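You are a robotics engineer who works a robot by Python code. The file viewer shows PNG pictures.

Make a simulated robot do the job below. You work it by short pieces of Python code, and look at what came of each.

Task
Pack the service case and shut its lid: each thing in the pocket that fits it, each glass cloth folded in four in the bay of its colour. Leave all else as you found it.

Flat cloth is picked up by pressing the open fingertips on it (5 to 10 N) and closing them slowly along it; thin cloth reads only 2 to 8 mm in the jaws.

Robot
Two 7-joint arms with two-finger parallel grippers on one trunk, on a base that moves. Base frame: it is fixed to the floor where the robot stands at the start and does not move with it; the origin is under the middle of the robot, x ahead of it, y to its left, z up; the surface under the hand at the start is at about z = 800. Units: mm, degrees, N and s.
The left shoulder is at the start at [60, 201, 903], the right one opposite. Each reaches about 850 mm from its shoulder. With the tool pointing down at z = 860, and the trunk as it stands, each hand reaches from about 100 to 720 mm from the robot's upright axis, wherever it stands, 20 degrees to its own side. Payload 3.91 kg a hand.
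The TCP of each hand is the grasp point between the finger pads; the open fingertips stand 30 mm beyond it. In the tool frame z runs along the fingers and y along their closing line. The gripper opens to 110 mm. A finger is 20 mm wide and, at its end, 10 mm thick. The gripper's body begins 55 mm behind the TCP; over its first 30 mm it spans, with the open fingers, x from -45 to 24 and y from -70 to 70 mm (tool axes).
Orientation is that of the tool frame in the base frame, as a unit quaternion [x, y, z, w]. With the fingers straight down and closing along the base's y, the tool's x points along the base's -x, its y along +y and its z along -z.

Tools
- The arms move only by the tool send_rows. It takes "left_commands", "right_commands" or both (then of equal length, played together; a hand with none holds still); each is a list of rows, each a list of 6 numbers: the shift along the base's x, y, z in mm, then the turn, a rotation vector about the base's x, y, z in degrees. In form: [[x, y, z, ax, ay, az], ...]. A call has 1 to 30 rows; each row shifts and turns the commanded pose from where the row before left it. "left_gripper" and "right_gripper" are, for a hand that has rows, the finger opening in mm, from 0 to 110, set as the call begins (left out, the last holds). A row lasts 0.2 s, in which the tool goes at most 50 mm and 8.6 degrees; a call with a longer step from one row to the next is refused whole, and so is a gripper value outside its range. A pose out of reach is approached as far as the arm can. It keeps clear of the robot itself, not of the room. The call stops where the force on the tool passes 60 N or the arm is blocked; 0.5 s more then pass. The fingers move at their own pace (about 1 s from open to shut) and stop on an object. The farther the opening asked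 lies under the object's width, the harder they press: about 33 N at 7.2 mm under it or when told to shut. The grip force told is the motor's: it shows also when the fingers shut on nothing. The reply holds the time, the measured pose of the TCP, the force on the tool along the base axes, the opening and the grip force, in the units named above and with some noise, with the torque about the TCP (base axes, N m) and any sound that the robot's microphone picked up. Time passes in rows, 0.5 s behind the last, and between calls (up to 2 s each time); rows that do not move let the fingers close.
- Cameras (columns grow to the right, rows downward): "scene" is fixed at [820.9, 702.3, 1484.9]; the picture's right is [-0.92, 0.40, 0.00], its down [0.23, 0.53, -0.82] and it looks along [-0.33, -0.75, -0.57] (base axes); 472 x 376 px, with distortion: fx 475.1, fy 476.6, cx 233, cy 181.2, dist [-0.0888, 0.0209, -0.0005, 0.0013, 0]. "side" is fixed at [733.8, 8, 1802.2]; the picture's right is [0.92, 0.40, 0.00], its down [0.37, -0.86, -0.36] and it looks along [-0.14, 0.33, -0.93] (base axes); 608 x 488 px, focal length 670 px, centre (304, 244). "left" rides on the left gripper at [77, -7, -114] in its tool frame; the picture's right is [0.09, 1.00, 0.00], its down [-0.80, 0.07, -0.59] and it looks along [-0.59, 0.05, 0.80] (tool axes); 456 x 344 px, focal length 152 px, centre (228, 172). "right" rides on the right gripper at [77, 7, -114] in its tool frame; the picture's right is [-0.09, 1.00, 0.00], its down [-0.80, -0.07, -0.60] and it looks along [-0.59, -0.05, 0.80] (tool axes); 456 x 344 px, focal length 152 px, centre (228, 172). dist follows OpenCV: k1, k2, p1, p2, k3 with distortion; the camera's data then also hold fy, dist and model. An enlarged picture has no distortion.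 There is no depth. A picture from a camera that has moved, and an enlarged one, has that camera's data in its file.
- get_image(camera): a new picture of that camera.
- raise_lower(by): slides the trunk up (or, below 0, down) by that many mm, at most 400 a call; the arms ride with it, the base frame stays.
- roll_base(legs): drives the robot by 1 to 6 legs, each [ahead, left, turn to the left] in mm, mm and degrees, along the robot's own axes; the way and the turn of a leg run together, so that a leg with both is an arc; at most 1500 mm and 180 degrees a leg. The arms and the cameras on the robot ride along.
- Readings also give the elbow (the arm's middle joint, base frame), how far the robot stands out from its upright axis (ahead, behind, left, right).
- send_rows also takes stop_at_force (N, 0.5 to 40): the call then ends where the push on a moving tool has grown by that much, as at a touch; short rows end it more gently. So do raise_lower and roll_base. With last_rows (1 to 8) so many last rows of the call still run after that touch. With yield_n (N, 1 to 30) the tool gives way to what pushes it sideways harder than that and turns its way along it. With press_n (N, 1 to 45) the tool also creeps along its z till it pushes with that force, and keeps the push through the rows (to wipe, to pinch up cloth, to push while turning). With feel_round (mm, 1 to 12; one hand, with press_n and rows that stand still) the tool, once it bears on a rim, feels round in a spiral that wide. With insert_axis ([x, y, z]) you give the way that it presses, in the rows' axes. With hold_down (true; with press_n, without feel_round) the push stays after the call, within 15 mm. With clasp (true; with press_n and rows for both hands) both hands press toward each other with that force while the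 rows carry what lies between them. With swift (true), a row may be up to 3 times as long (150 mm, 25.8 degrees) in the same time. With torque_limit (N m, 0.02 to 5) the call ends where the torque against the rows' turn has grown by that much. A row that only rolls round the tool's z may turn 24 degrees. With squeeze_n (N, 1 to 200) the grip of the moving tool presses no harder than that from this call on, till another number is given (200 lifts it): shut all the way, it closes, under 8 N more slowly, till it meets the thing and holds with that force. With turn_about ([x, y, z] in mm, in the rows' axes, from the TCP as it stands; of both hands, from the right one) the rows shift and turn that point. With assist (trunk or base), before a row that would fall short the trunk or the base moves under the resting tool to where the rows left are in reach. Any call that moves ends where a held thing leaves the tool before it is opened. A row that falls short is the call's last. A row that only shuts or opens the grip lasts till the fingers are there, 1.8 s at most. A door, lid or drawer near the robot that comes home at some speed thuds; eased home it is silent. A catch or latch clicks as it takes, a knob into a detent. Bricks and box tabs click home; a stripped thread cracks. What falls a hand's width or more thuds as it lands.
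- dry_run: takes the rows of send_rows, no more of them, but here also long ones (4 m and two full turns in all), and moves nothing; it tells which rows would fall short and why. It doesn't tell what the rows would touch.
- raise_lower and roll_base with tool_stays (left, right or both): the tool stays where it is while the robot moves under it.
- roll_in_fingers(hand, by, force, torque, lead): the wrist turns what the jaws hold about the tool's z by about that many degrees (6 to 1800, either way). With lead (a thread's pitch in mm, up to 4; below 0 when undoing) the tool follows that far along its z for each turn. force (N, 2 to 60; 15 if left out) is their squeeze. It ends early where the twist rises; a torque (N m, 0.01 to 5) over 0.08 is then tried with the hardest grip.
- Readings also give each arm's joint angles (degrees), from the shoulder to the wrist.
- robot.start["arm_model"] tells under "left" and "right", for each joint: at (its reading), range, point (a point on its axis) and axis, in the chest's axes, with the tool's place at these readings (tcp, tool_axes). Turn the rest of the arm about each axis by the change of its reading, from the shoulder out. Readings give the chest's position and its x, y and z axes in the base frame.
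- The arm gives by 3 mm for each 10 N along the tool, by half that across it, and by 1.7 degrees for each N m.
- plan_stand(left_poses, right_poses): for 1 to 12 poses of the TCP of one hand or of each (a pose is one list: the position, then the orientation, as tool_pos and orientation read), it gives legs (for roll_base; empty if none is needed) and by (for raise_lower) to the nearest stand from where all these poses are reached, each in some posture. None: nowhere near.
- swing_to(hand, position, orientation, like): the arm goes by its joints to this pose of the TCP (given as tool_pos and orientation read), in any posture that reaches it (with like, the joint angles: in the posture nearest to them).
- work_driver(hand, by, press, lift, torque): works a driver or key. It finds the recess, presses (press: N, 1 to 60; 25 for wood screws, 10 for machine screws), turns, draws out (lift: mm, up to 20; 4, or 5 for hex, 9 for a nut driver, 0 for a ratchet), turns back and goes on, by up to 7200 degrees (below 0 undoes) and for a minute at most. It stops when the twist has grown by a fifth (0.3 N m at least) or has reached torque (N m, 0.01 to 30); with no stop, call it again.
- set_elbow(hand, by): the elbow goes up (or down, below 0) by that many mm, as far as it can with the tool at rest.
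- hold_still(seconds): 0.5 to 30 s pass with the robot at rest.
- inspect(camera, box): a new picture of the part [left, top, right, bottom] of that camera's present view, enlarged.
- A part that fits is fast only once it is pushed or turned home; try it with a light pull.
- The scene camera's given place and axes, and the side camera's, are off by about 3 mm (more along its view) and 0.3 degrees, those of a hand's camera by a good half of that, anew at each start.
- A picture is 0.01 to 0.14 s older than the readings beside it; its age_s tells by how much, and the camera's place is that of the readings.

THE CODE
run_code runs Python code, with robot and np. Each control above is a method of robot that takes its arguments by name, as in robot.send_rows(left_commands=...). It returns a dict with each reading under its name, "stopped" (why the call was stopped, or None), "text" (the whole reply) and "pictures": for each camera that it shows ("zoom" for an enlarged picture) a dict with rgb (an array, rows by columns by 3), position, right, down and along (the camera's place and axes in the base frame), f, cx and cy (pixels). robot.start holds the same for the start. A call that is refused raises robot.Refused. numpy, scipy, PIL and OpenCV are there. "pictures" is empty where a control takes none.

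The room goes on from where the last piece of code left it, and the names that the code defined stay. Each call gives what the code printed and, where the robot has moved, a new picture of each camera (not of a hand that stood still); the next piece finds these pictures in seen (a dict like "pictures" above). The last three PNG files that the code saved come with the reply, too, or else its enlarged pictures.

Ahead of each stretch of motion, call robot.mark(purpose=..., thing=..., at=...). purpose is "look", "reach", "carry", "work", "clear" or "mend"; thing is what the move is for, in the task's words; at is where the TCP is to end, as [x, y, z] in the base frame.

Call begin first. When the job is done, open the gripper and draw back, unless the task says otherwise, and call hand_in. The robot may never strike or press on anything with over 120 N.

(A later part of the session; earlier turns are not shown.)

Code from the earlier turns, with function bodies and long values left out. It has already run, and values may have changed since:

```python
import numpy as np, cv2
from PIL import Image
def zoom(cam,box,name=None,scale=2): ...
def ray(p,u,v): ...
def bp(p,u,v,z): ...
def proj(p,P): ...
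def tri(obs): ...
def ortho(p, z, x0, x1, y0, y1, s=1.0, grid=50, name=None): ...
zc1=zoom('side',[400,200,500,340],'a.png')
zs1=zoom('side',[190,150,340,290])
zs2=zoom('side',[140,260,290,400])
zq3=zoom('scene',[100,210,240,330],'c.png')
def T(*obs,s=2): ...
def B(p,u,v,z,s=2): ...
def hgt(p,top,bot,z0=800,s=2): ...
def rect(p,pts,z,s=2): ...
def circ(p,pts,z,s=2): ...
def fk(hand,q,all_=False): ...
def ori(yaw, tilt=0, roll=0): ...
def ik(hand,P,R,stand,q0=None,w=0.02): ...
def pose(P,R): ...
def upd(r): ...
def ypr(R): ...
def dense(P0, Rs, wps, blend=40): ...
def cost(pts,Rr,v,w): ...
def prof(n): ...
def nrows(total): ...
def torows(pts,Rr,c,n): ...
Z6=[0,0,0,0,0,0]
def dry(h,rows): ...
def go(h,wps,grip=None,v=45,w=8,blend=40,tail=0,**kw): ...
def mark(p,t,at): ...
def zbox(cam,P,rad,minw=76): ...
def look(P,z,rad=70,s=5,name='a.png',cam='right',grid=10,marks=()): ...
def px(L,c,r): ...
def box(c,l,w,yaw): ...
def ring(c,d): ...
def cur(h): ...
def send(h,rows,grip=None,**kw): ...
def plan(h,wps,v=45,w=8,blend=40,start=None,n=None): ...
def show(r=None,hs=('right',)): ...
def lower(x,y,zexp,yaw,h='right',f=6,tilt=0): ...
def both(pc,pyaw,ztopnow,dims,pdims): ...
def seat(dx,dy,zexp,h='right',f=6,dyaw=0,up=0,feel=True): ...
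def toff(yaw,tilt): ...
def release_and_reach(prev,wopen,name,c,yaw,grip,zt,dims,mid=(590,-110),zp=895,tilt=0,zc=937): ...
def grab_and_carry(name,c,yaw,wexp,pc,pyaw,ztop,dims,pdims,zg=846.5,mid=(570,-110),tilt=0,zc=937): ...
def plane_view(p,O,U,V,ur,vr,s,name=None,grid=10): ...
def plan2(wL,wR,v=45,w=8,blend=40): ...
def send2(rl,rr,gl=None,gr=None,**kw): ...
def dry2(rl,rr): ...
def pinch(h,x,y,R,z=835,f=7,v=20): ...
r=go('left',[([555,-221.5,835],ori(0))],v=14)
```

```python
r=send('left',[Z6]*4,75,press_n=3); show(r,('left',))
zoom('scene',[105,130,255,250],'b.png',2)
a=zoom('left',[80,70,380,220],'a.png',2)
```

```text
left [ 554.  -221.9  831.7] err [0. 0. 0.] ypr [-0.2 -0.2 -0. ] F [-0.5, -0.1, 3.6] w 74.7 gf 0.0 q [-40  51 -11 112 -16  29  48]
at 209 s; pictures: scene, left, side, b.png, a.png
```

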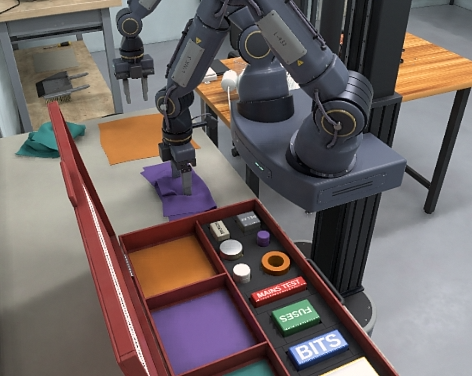

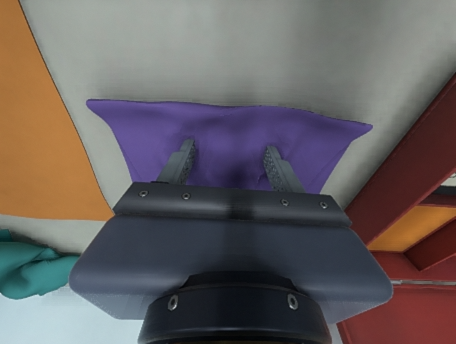

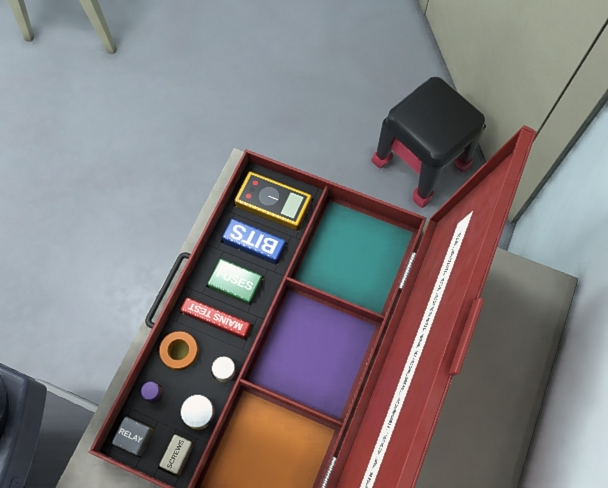

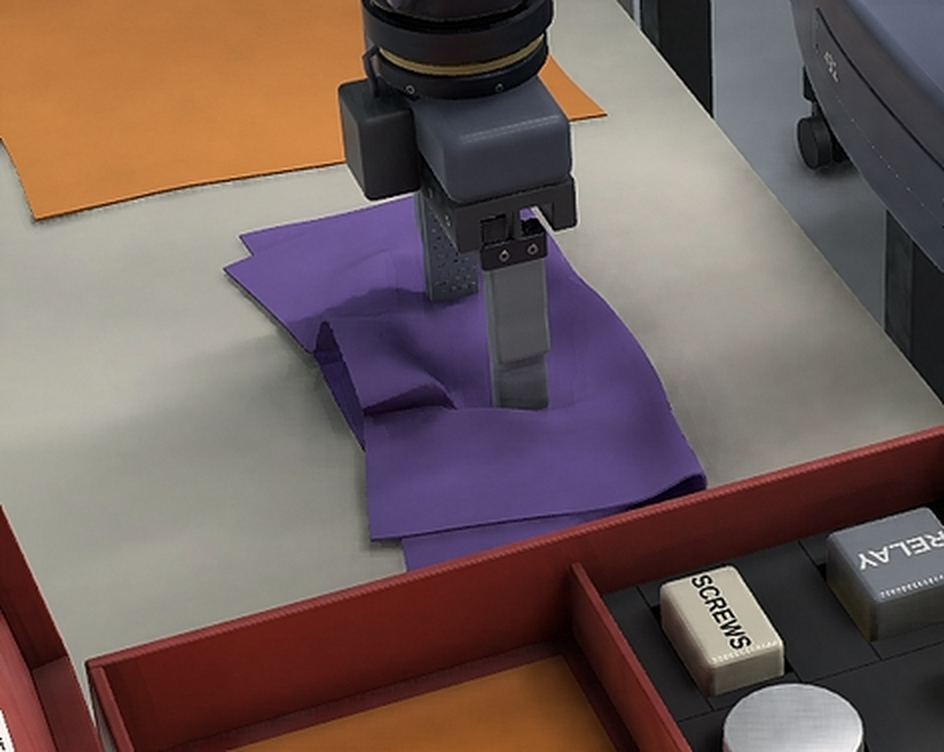

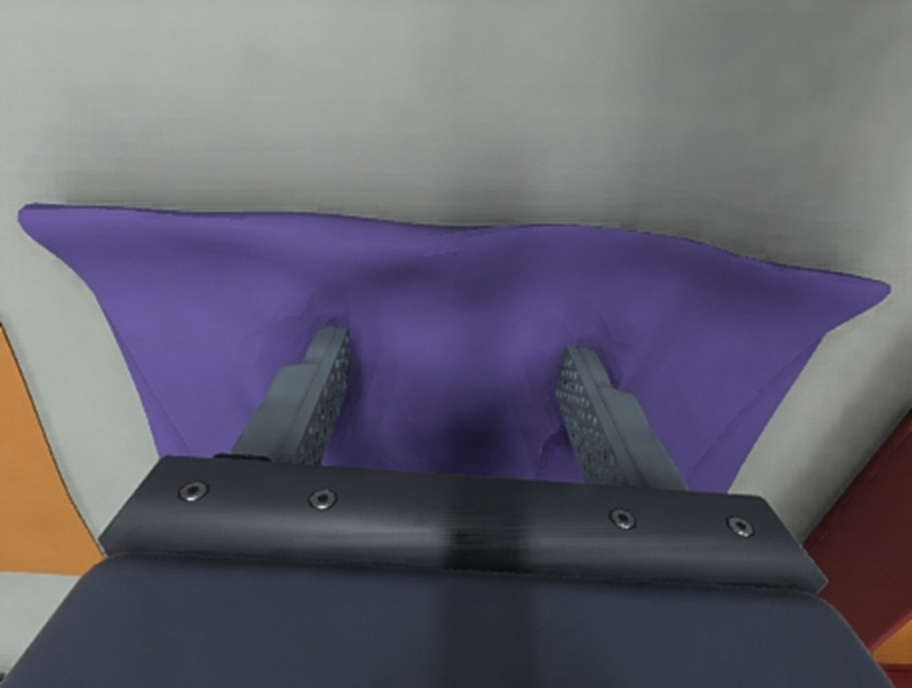

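```python
mark('mend','purple glass cloth',[605,-221,880])
r=go('left',[([560,-221.5,868],ori(0),20),([605,-221,880],ori(0))],v=25)
zoom('scene',[105,130,255,250],'b.png',2)
L=look([575,-221],802,rad=140,s=3,cam='left',grid=20)
```

```text
left [ 605.4 -220.1  880.8] err [0.4 0.9 0.7] ypr [ 0.4  0.1 -0.1] F [0.7, -0.1, 0.0] w 74.7 gf 0.1 q [-37  47 -10 103 -15  41  43]
at 211 s; pictures: scene, left, side, b.png, a.png
```

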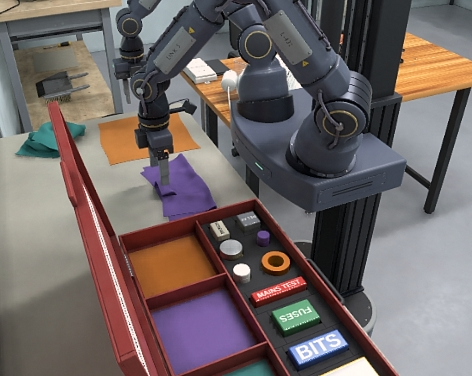

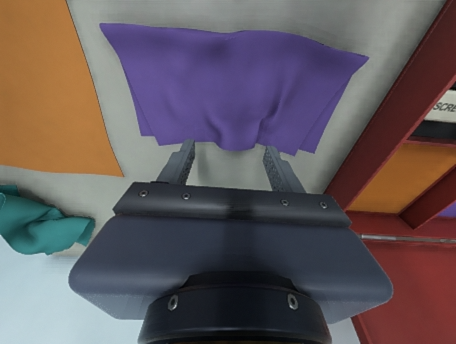

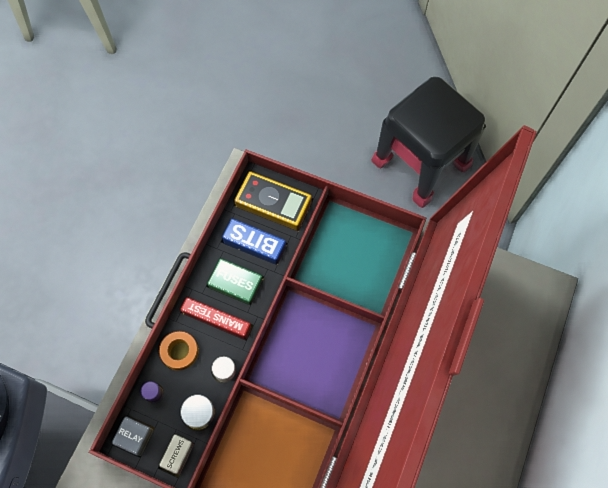

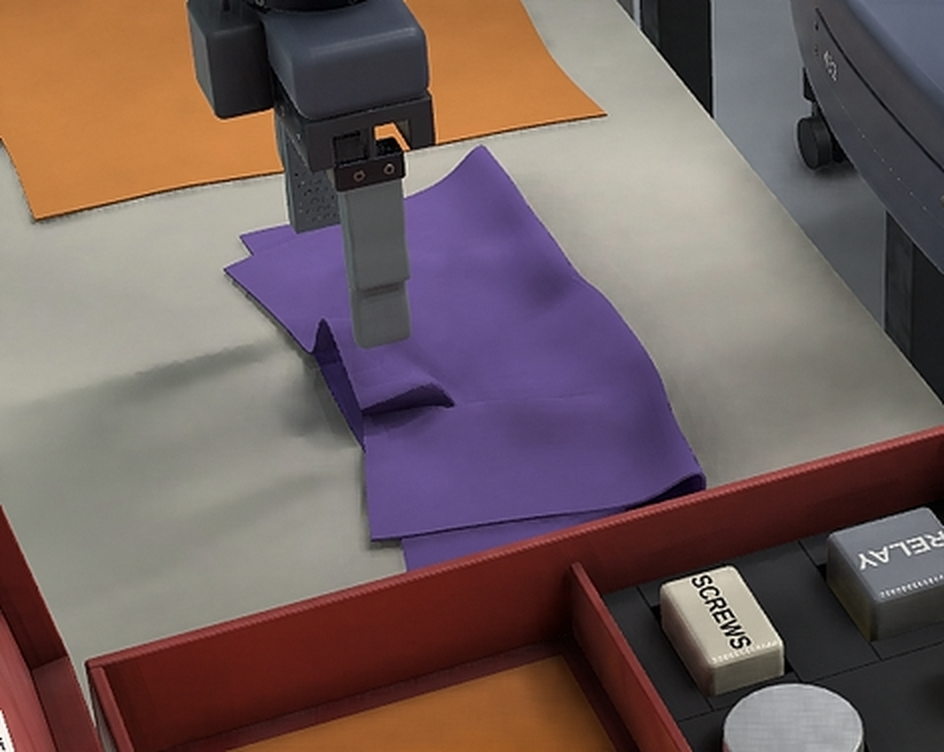

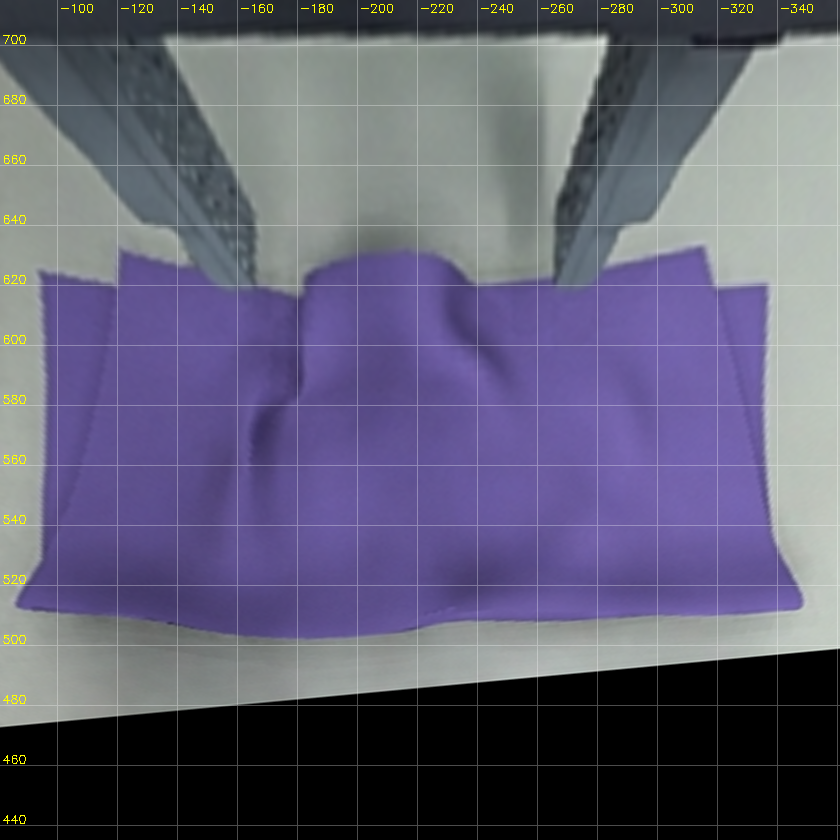

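```python
mark('mend','purple glass cloth',[604,-211,832])
rows=plan('left',[([604,-211,848],ori(0),8),([604,-211,835],ori(0))],v=18); send('left',rows,68)
r=send('left',[Z6]*2,press_n=3); show(r,('left',))
r=send('left',[Z6]*4,110,press_n=3); show(r,('left',))
r=go('left',[([600,-212,862],ori(0),15),([545,-217,880],ori(0))],v=25)
zoom('scene',[105,130,255,250],'b.png',2)
L=look([565,-217],802,rad=140,s=3,cam='left',grid=20)
```

```text
left [ 605.  -208.5  833.3] err [0. 0. 0.] ypr [0.3 0.1 0.1] F [-0.5, 0.2, 1.2] w 67.6 gf 0.0 q [-35  53 -11 105 -16  34  42]
left [ 604.2 -208.7  832.5] err [0. 0. 0.] ypr [ 0.3 -0.   0.1] F [0.8, 0.5, 3.9] w 109.8 gf 0.0 q [-35  53 -11 104 -16  34  42]
left [ 546.  -218.2  879. ] err [ 1.  -1.2 -1. ] ypr [-0.1 -0.1  0.2] F [0.7, -0.9, -1.6] w 110.0 gf 0.1 q [-43  43 -11 114 -16  36  48]
at 216 s; pictures: scene, left, side, b.png, a.png
```

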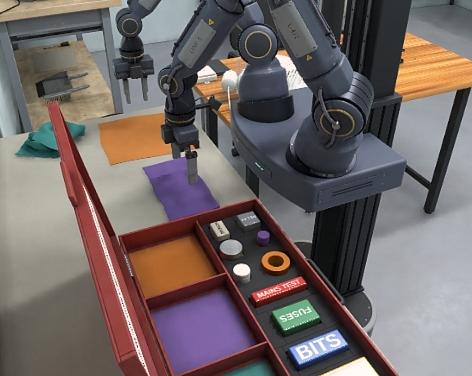

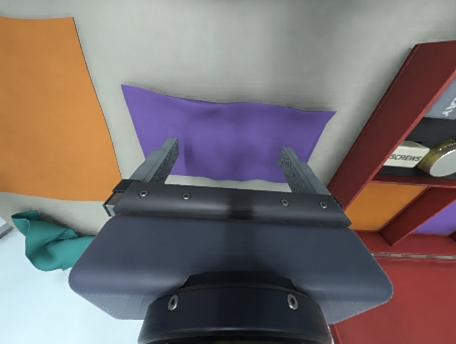

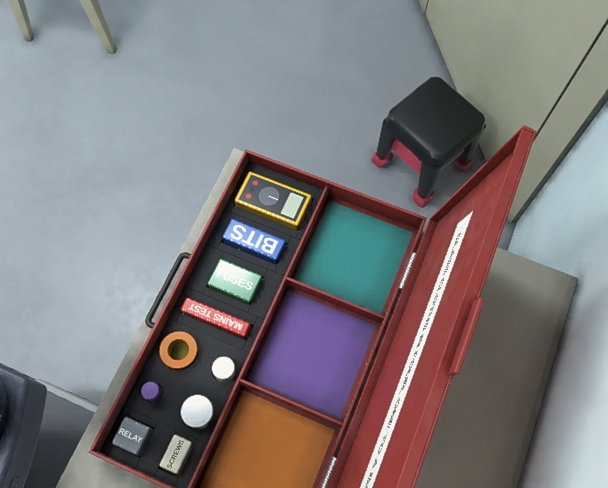

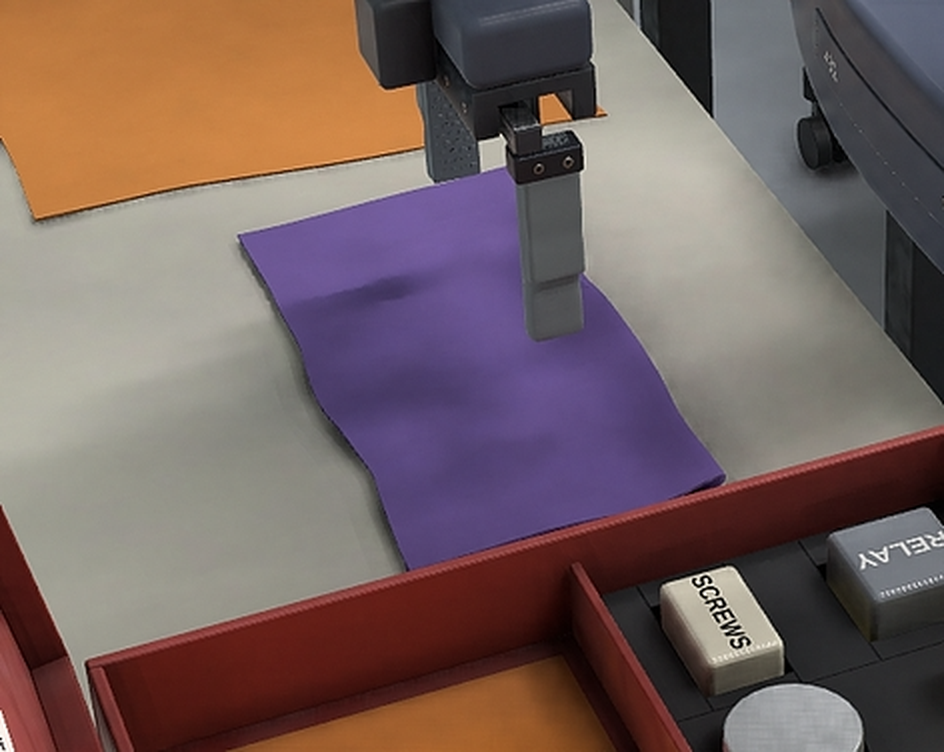

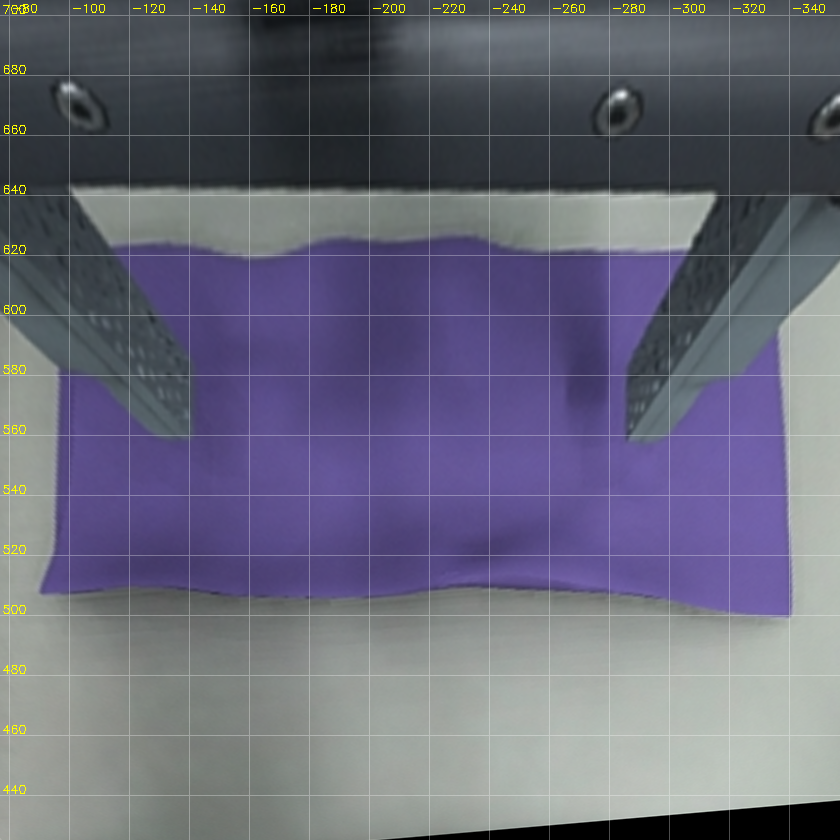

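```python
mark('work','purple glass cloth',[538,-218.5,832])
rows=plan('left',[([538,-219,848],ori(0),8),([538,-219,835],ori(0))],v=18); send('left',rows,70)
r=send('left',[Z6]*3,press_n=7); show(r,('left',))
ims=[]
for w in (55,40,25):
    r=send('left',[Z6]*2,w,press_n=7); show(r,('left',))
    L=look([555,-218],802,rad=135,s=2,cam='left',grid=20); ims.append(L['im'][140:420])
Image.fromarray(np.vstack(ims)).save('a.png')
zoom('scene',[105,130,255,250],'b.png',2);
```

```text
left [ 538.8 -219.2  831.9] err [0. 0. 0.] ypr [-0.1 -0.1  0. ] F [-1.1, 2.5, 12.0] w 69.7 gf 0.0 q [-43  51 -12 115 -16  27  49]
left [ 539.2 -220.1  832.5] err [0. 0. 0.] ypr [-0.2  0.  -0. ] F [0.3, 0.8, 6.1] w 54.8 gf 0.0 q [-43  51 -12 115 -16  27  49]
left [ 537.9 -219.4  833.6] err [0. 0. 0.] ypr [-0.3  0.2 -0. ] F [0.3, -0.8, 4.3] w 40.2 gf 0.0 q [-43  51 -12 116 -16  27  49]
left [ 538.  -219.1  833.7] err [0. 0. 0.] ypr [-0.2  0.2 -0. ] F [0.4, -0.3, 3.5] w 27.8 gf 0.1 q [-43  51 -12 116 -16  27  49]
at 223 s; pictures: scene, left, side, a.png, b.png
```

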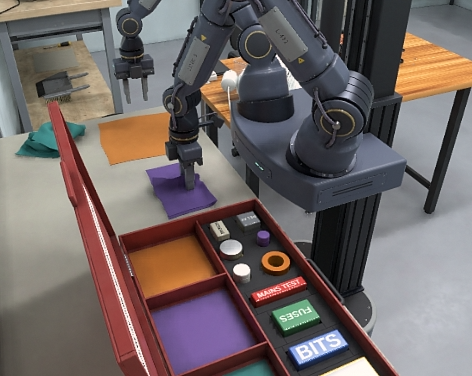

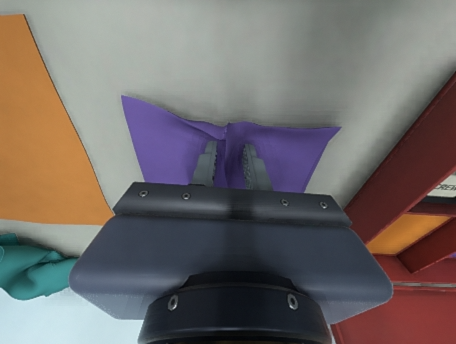

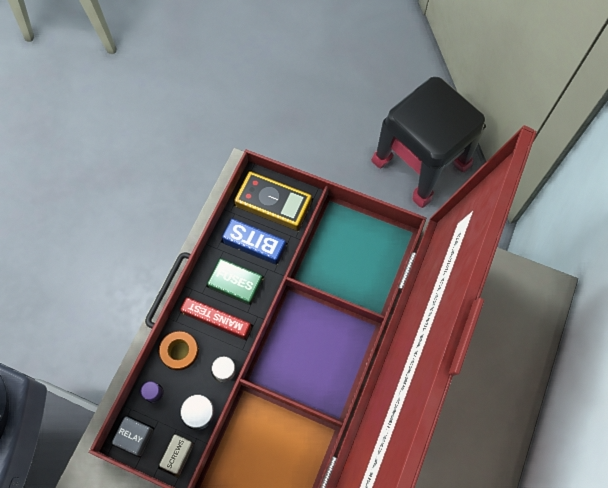

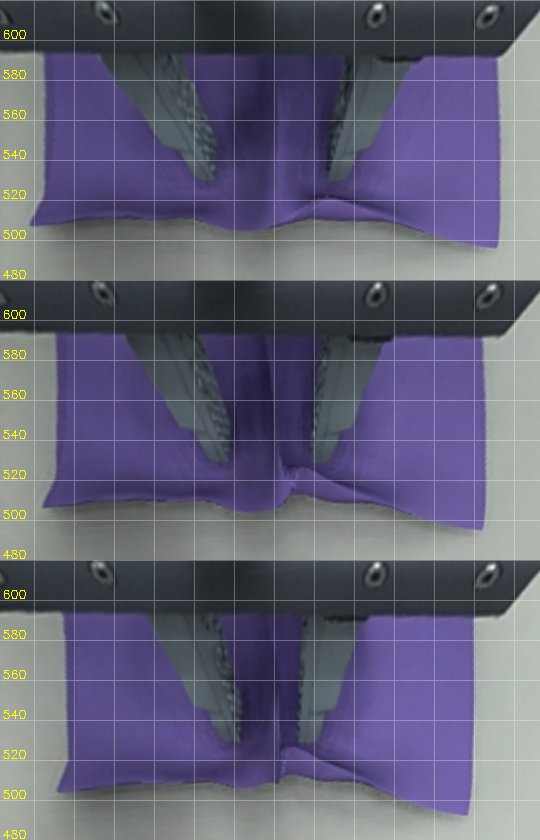

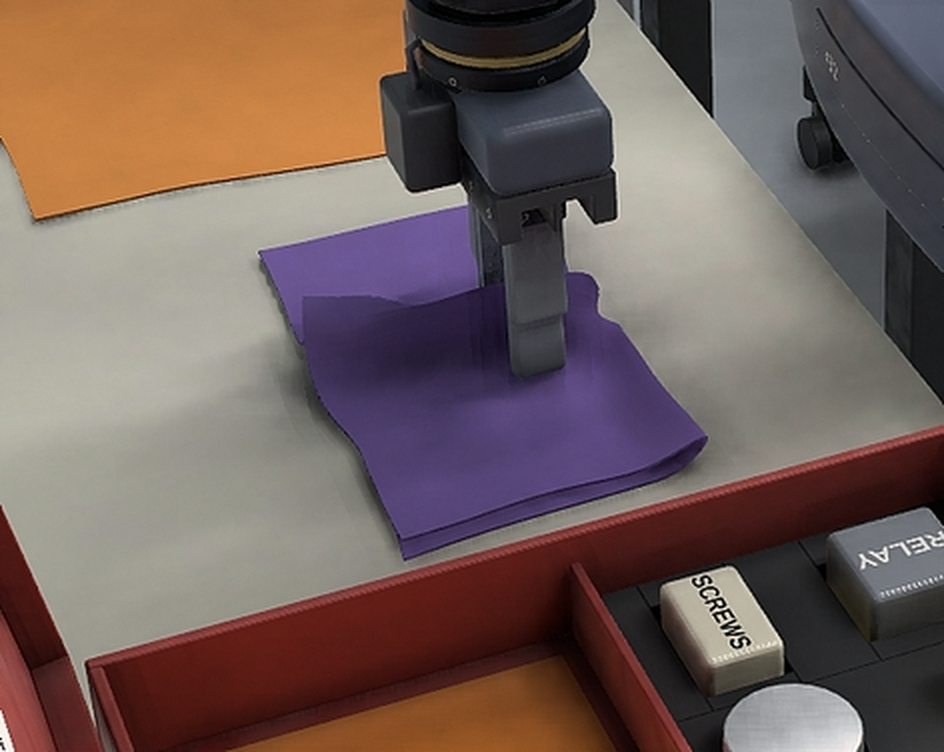

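```python
r=send('left',[Z6]*2,press_n=7); show(r,('left',))
r=send('left',[Z6]*6,0,press_n=7); show(r,('left',))
L=look([555,-218],802,rad=135,s=2,cam='left',grid=20,name='c.png')
mark('carry','purple glass cloth',[540,-219,880])
r=go('left',[([539,-219,872],ori(0))],v=14)
zoom('scene',[105,130,255,250],'b.png',2)
a=zoom('left',[110,70,350,220],'a.png',2)
```

```text
left [ 537.8 -219.4  833.4] err [0. 0. 0.] ypr [-0.2  0.2 -0.1] F [-0.5, 0.4, 7.2] w 25.0 gf 1.6 q [-43  51 -12 115 -16  27  49]
left [ 539.8 -220.1  831.7] err [0. 0. 0.] ypr [-0.2  0.3 -0.1] F [-0.2, -1.1, 7.4] w 5.9 gf 4.0 q [-43  51 -12 116 -16  26  49]
left [ 537.7 -218.9  869.9] err [-1.3  0.1 -2.1] ypr [ 0.3 -0.4  0.2] F [-0.1, -0.4, -0.5] w 3.2 gf 33.3 q [-44  44 -12 115 -15  34  49]
at 231 s; pictures: scene, left, side, c.png, b.png, a.png
```

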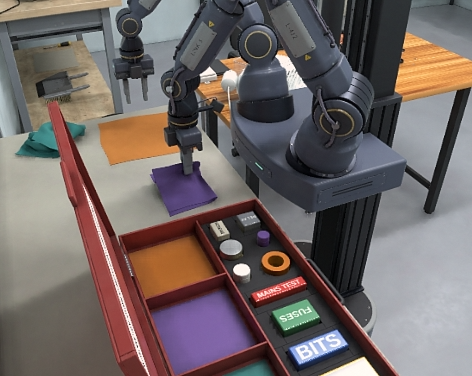

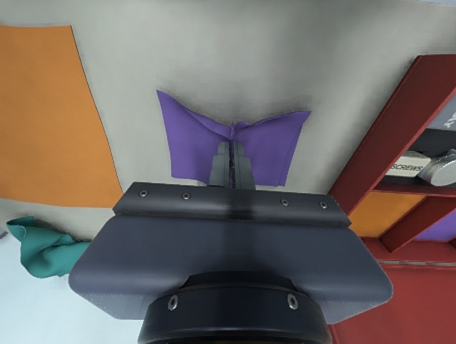

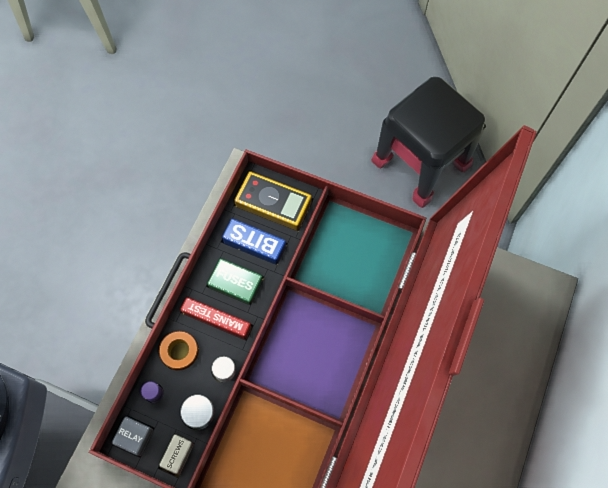

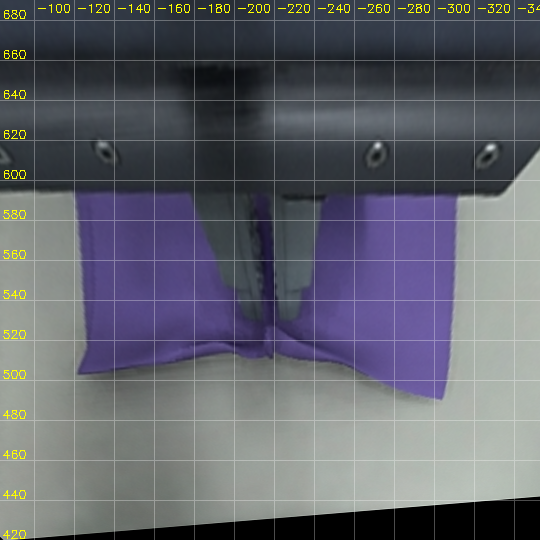

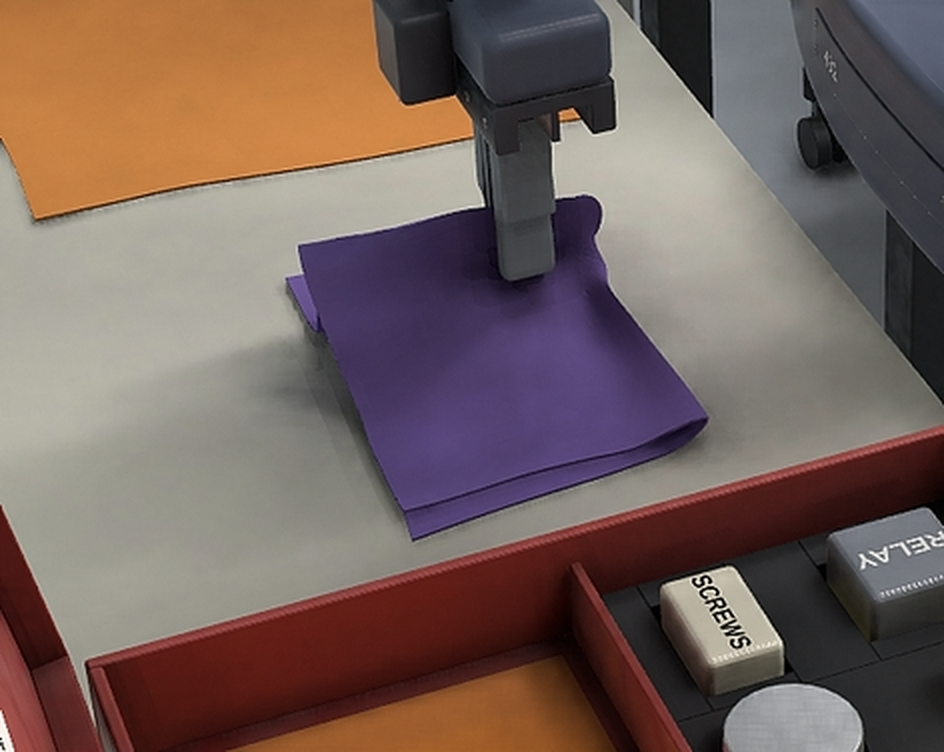

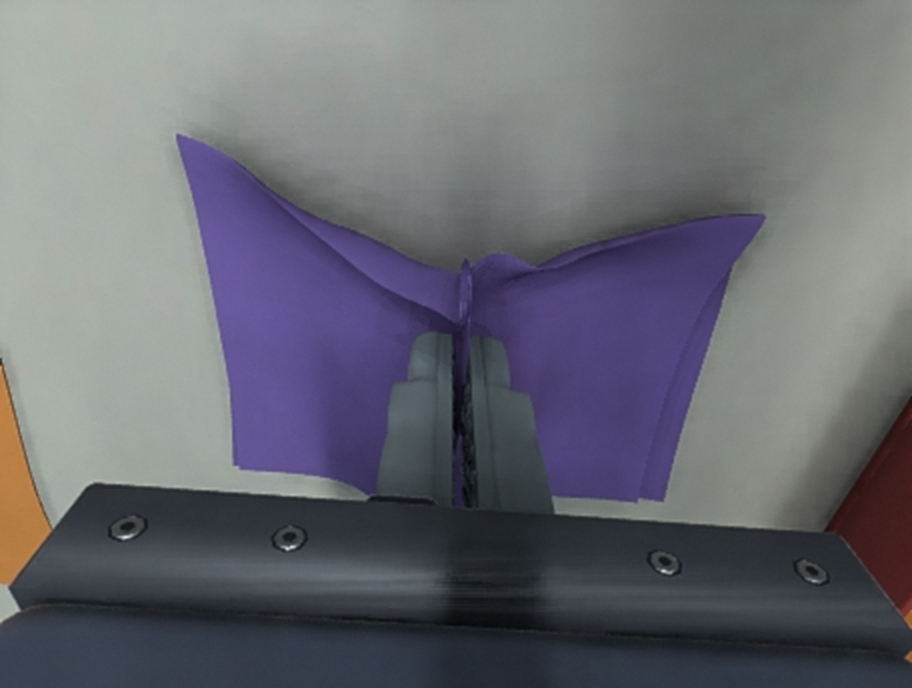

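```python
print('bay',B(zs1,760,888,841),B(zs2,785,830,841),B(zs2,1110,122,841),B(zq3,158,160,850),B(zq3,320,550,841),B(zc1,437,135,850))
mark('carry','purple glass cloth',[637,120,1000])
rows=plan('left',[([545,-215,1000],ori(0),70),([637,120,1000],ori(0))],v=28)
d=robot.dry_run(left_commands=rows); print(d['text'][:200])
r=send('left',rows); show(r,('left',))
zoom('scene',[100,140,260,300],'b.png',2)
a=zoom('left',[110,50,350,220],'a.png',2)
```

```text
bay [583.1 292.8 841. ] [583.9 126.8 841. ] [583.4 292.7 841. ] [743.6 -44.8 850. ] [737.1 127.4 841. ] [743.3 461.4 850. ]
every row is in reach
left [637.  121.2 997. ] err [ 0.   1.2 -3. ] ypr [ 0.3 -0.4  0.3] F [-0.1, 0.4, 0.0] w 3.2 gf 33.0 q [ -6  20 -23  96 -14  61  -8]
at 236 s; pictures: scene, left, side, b.png, a.png
```

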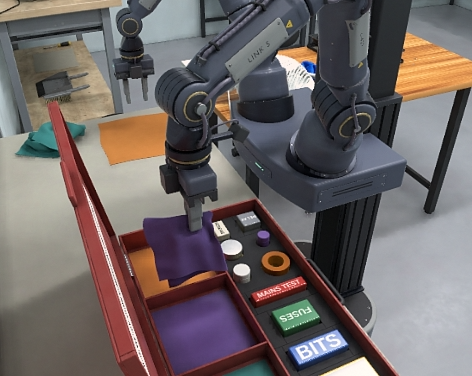

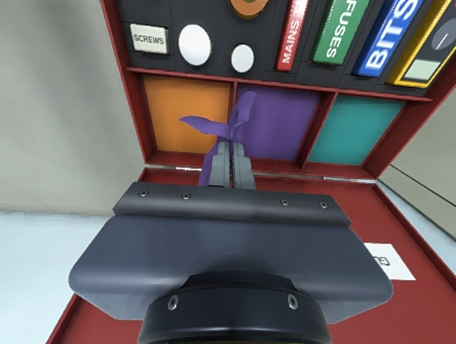

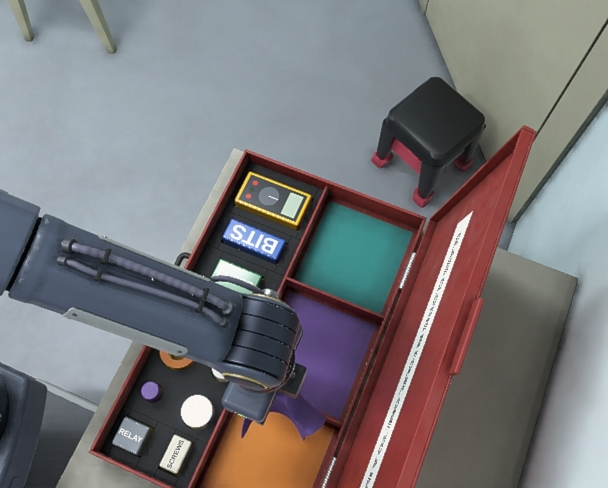

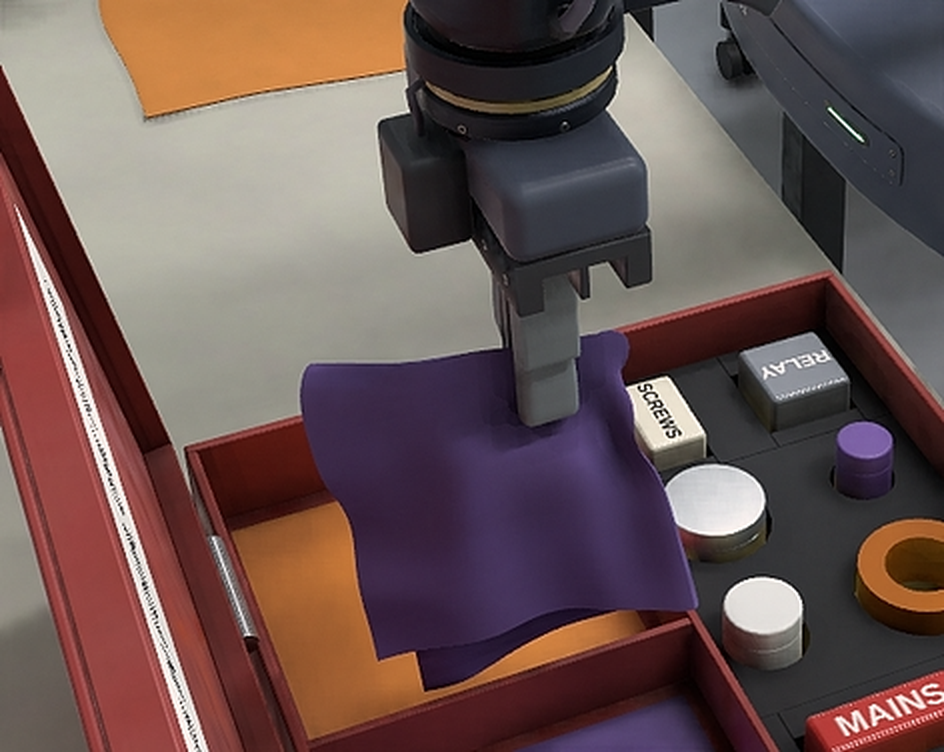

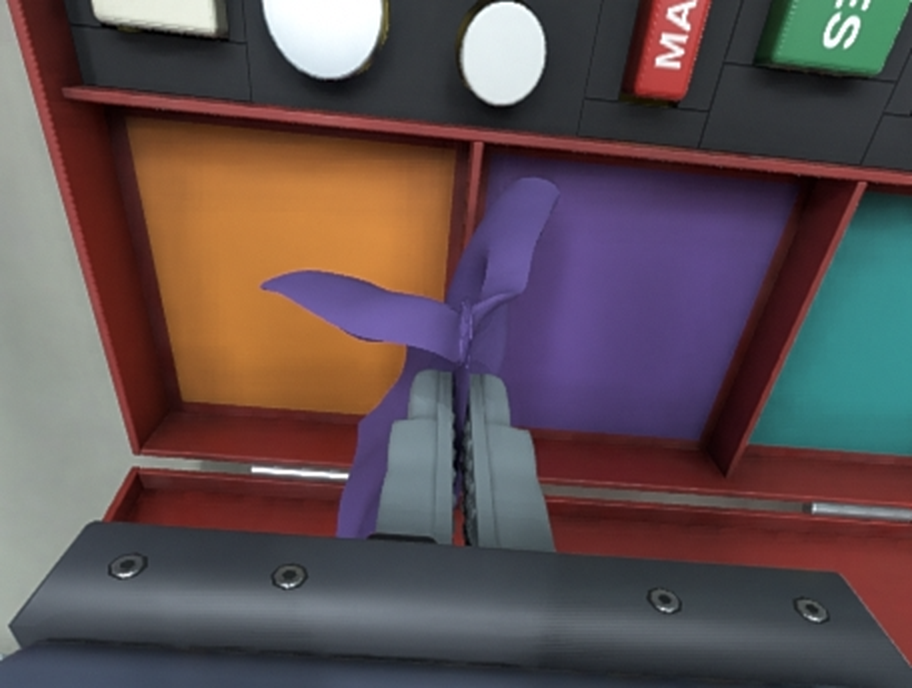

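```python
zs_=zoom('scene',[100,140,260,300]); zl_=zoom('left',[110,50,350,220]); zd=zoom('side',[215,360,345,464],'a.png',2)
print(T((zs_,697,606),(zl_,545,182)))
```

```text
(array([590.9, 153.1, 876.9]), [array([-1.2, -0. ]), array([ 0.7, -1.2])])
at 236 s; pictures: a.png
```

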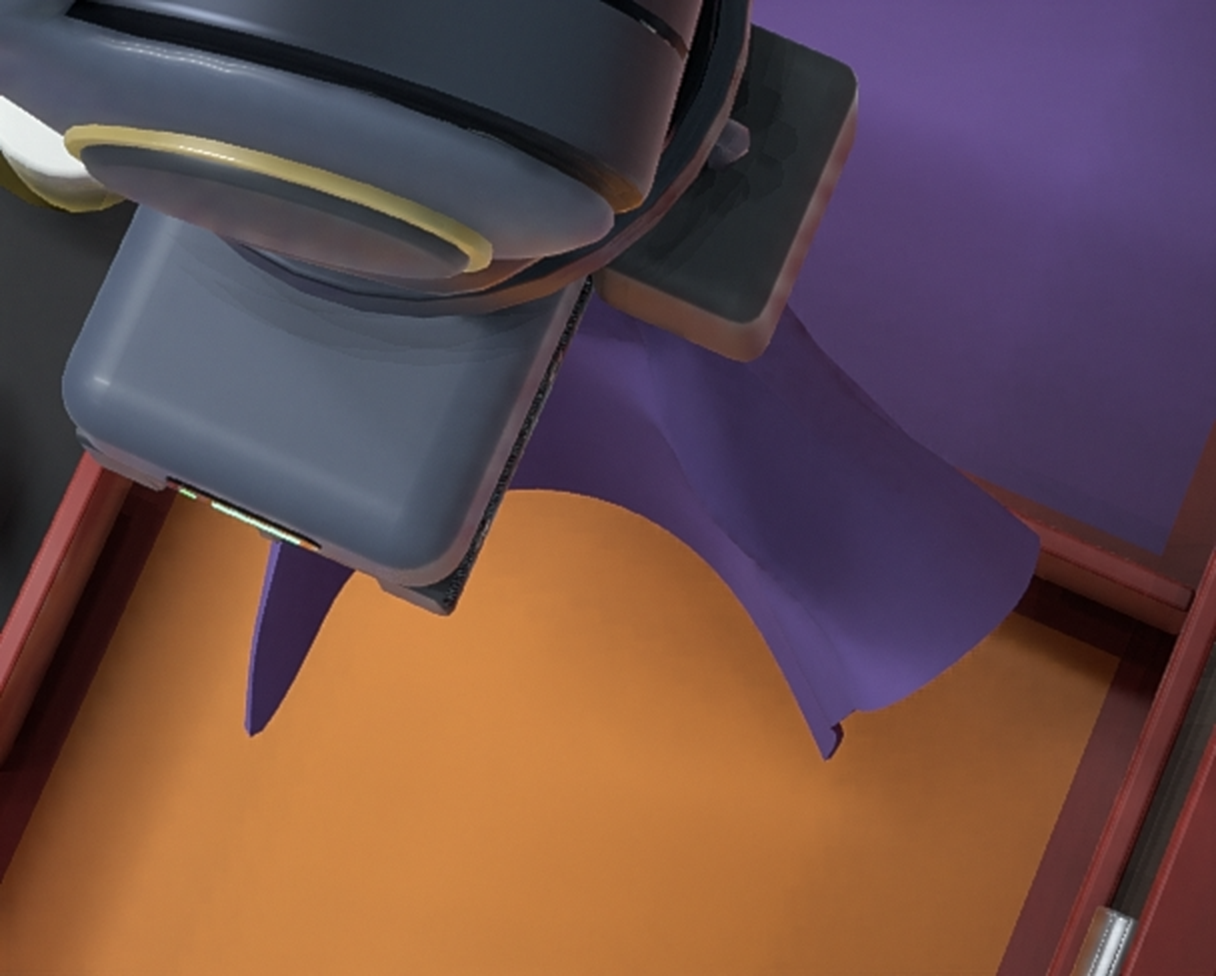

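```python
def tipw(p,R,b=None):
    w=(np.array(p,float)-30*R.apply([0,0,1]),R)
    return w if b is None else (w[0],w[1],b)
Rl=ori(0,0,-25)
mark('carry','purple glass cloth',tipw([641,243,824],Rl)[0])
rows=plan('left',[tipw([641,140,930],Rl,15),tipw([641,178,898],Rl,15),tipw([641,222,850],Rl)],v=15,w=6)
d=robot.dry_run(left_commands=rows); print(d['text'][:200])
r=send('left',rows); show(r,('left',))
zoom('scene',[120,230,280,370],'b.png',2)
a=zoom('left',[110,50,350,220],'a.png',2)
zd=zoom('side',[235,280,395,440],'c.png',1)
```

```text
every row is in reach
left [639.8 235.3 873.8] err [-1.2  0.6 -3.4] ypr [  0.3  -0.3 -24.7] F [-0.7, -0.5, -1.0] w 3.2 gf 33.0 q [ 30  41 -16  76  15  68 -48]
at 240 s; pictures: scene, left, side, b.png, a.png, c.png
```

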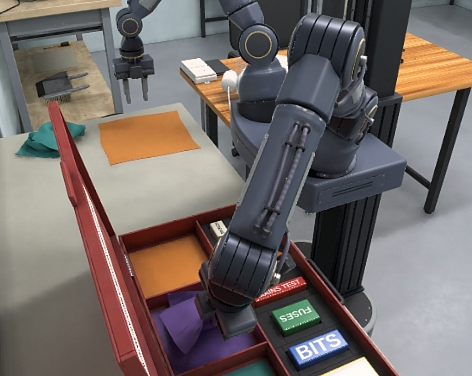

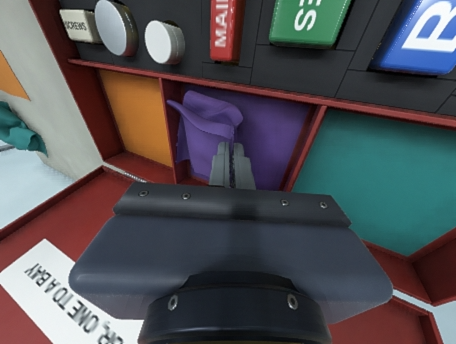

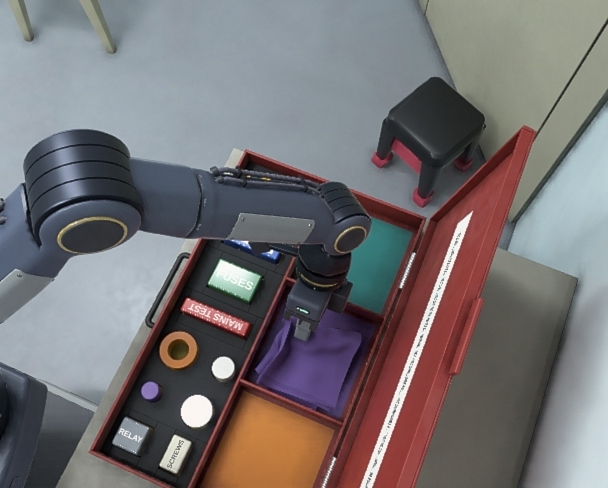

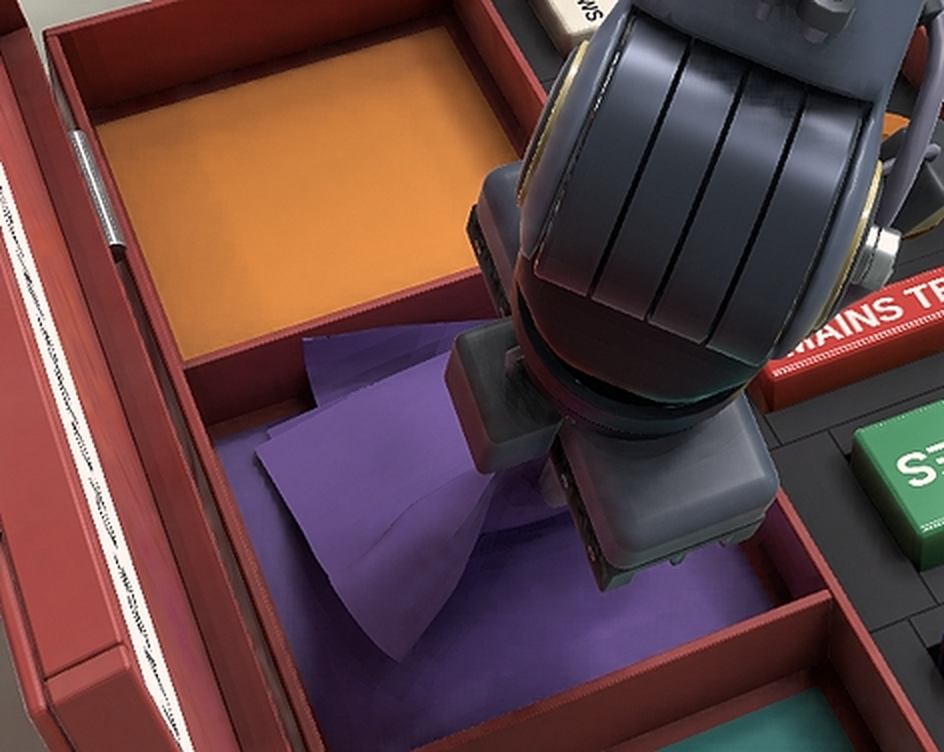

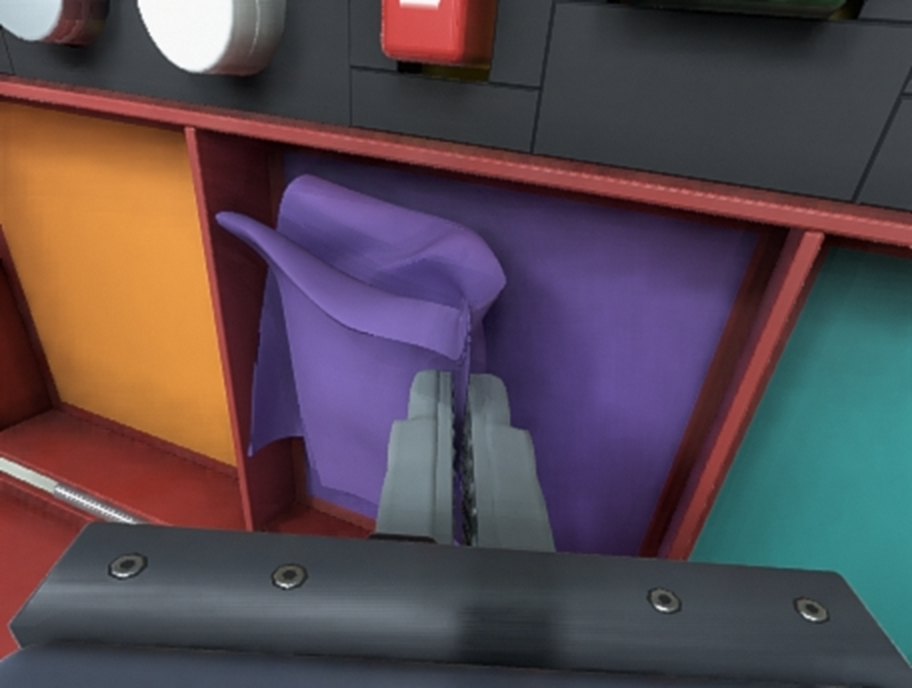

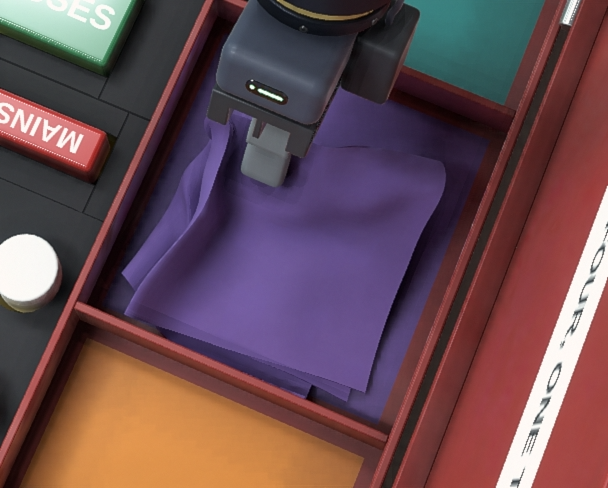

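```python
r=go('left',[tipw([642,250,825],Rl)],v=12)
zd=zoom('side',[235,280,395,440],'c.png',2)
a=zoom('left',[110,50,350,220],'a.png',1)
```

```text
left [639.9 264.4 849.6] err [-2.1  1.7 -2.6] ypr [  0.2  -0.3 -24.7] F [-0.3, -0.7, -0.7] w 3.2 gf 33.1 q [ 34  46 -16  70  15  70 -51]
at 242 s; pictures: scene, left, side, c.png, a.png
```

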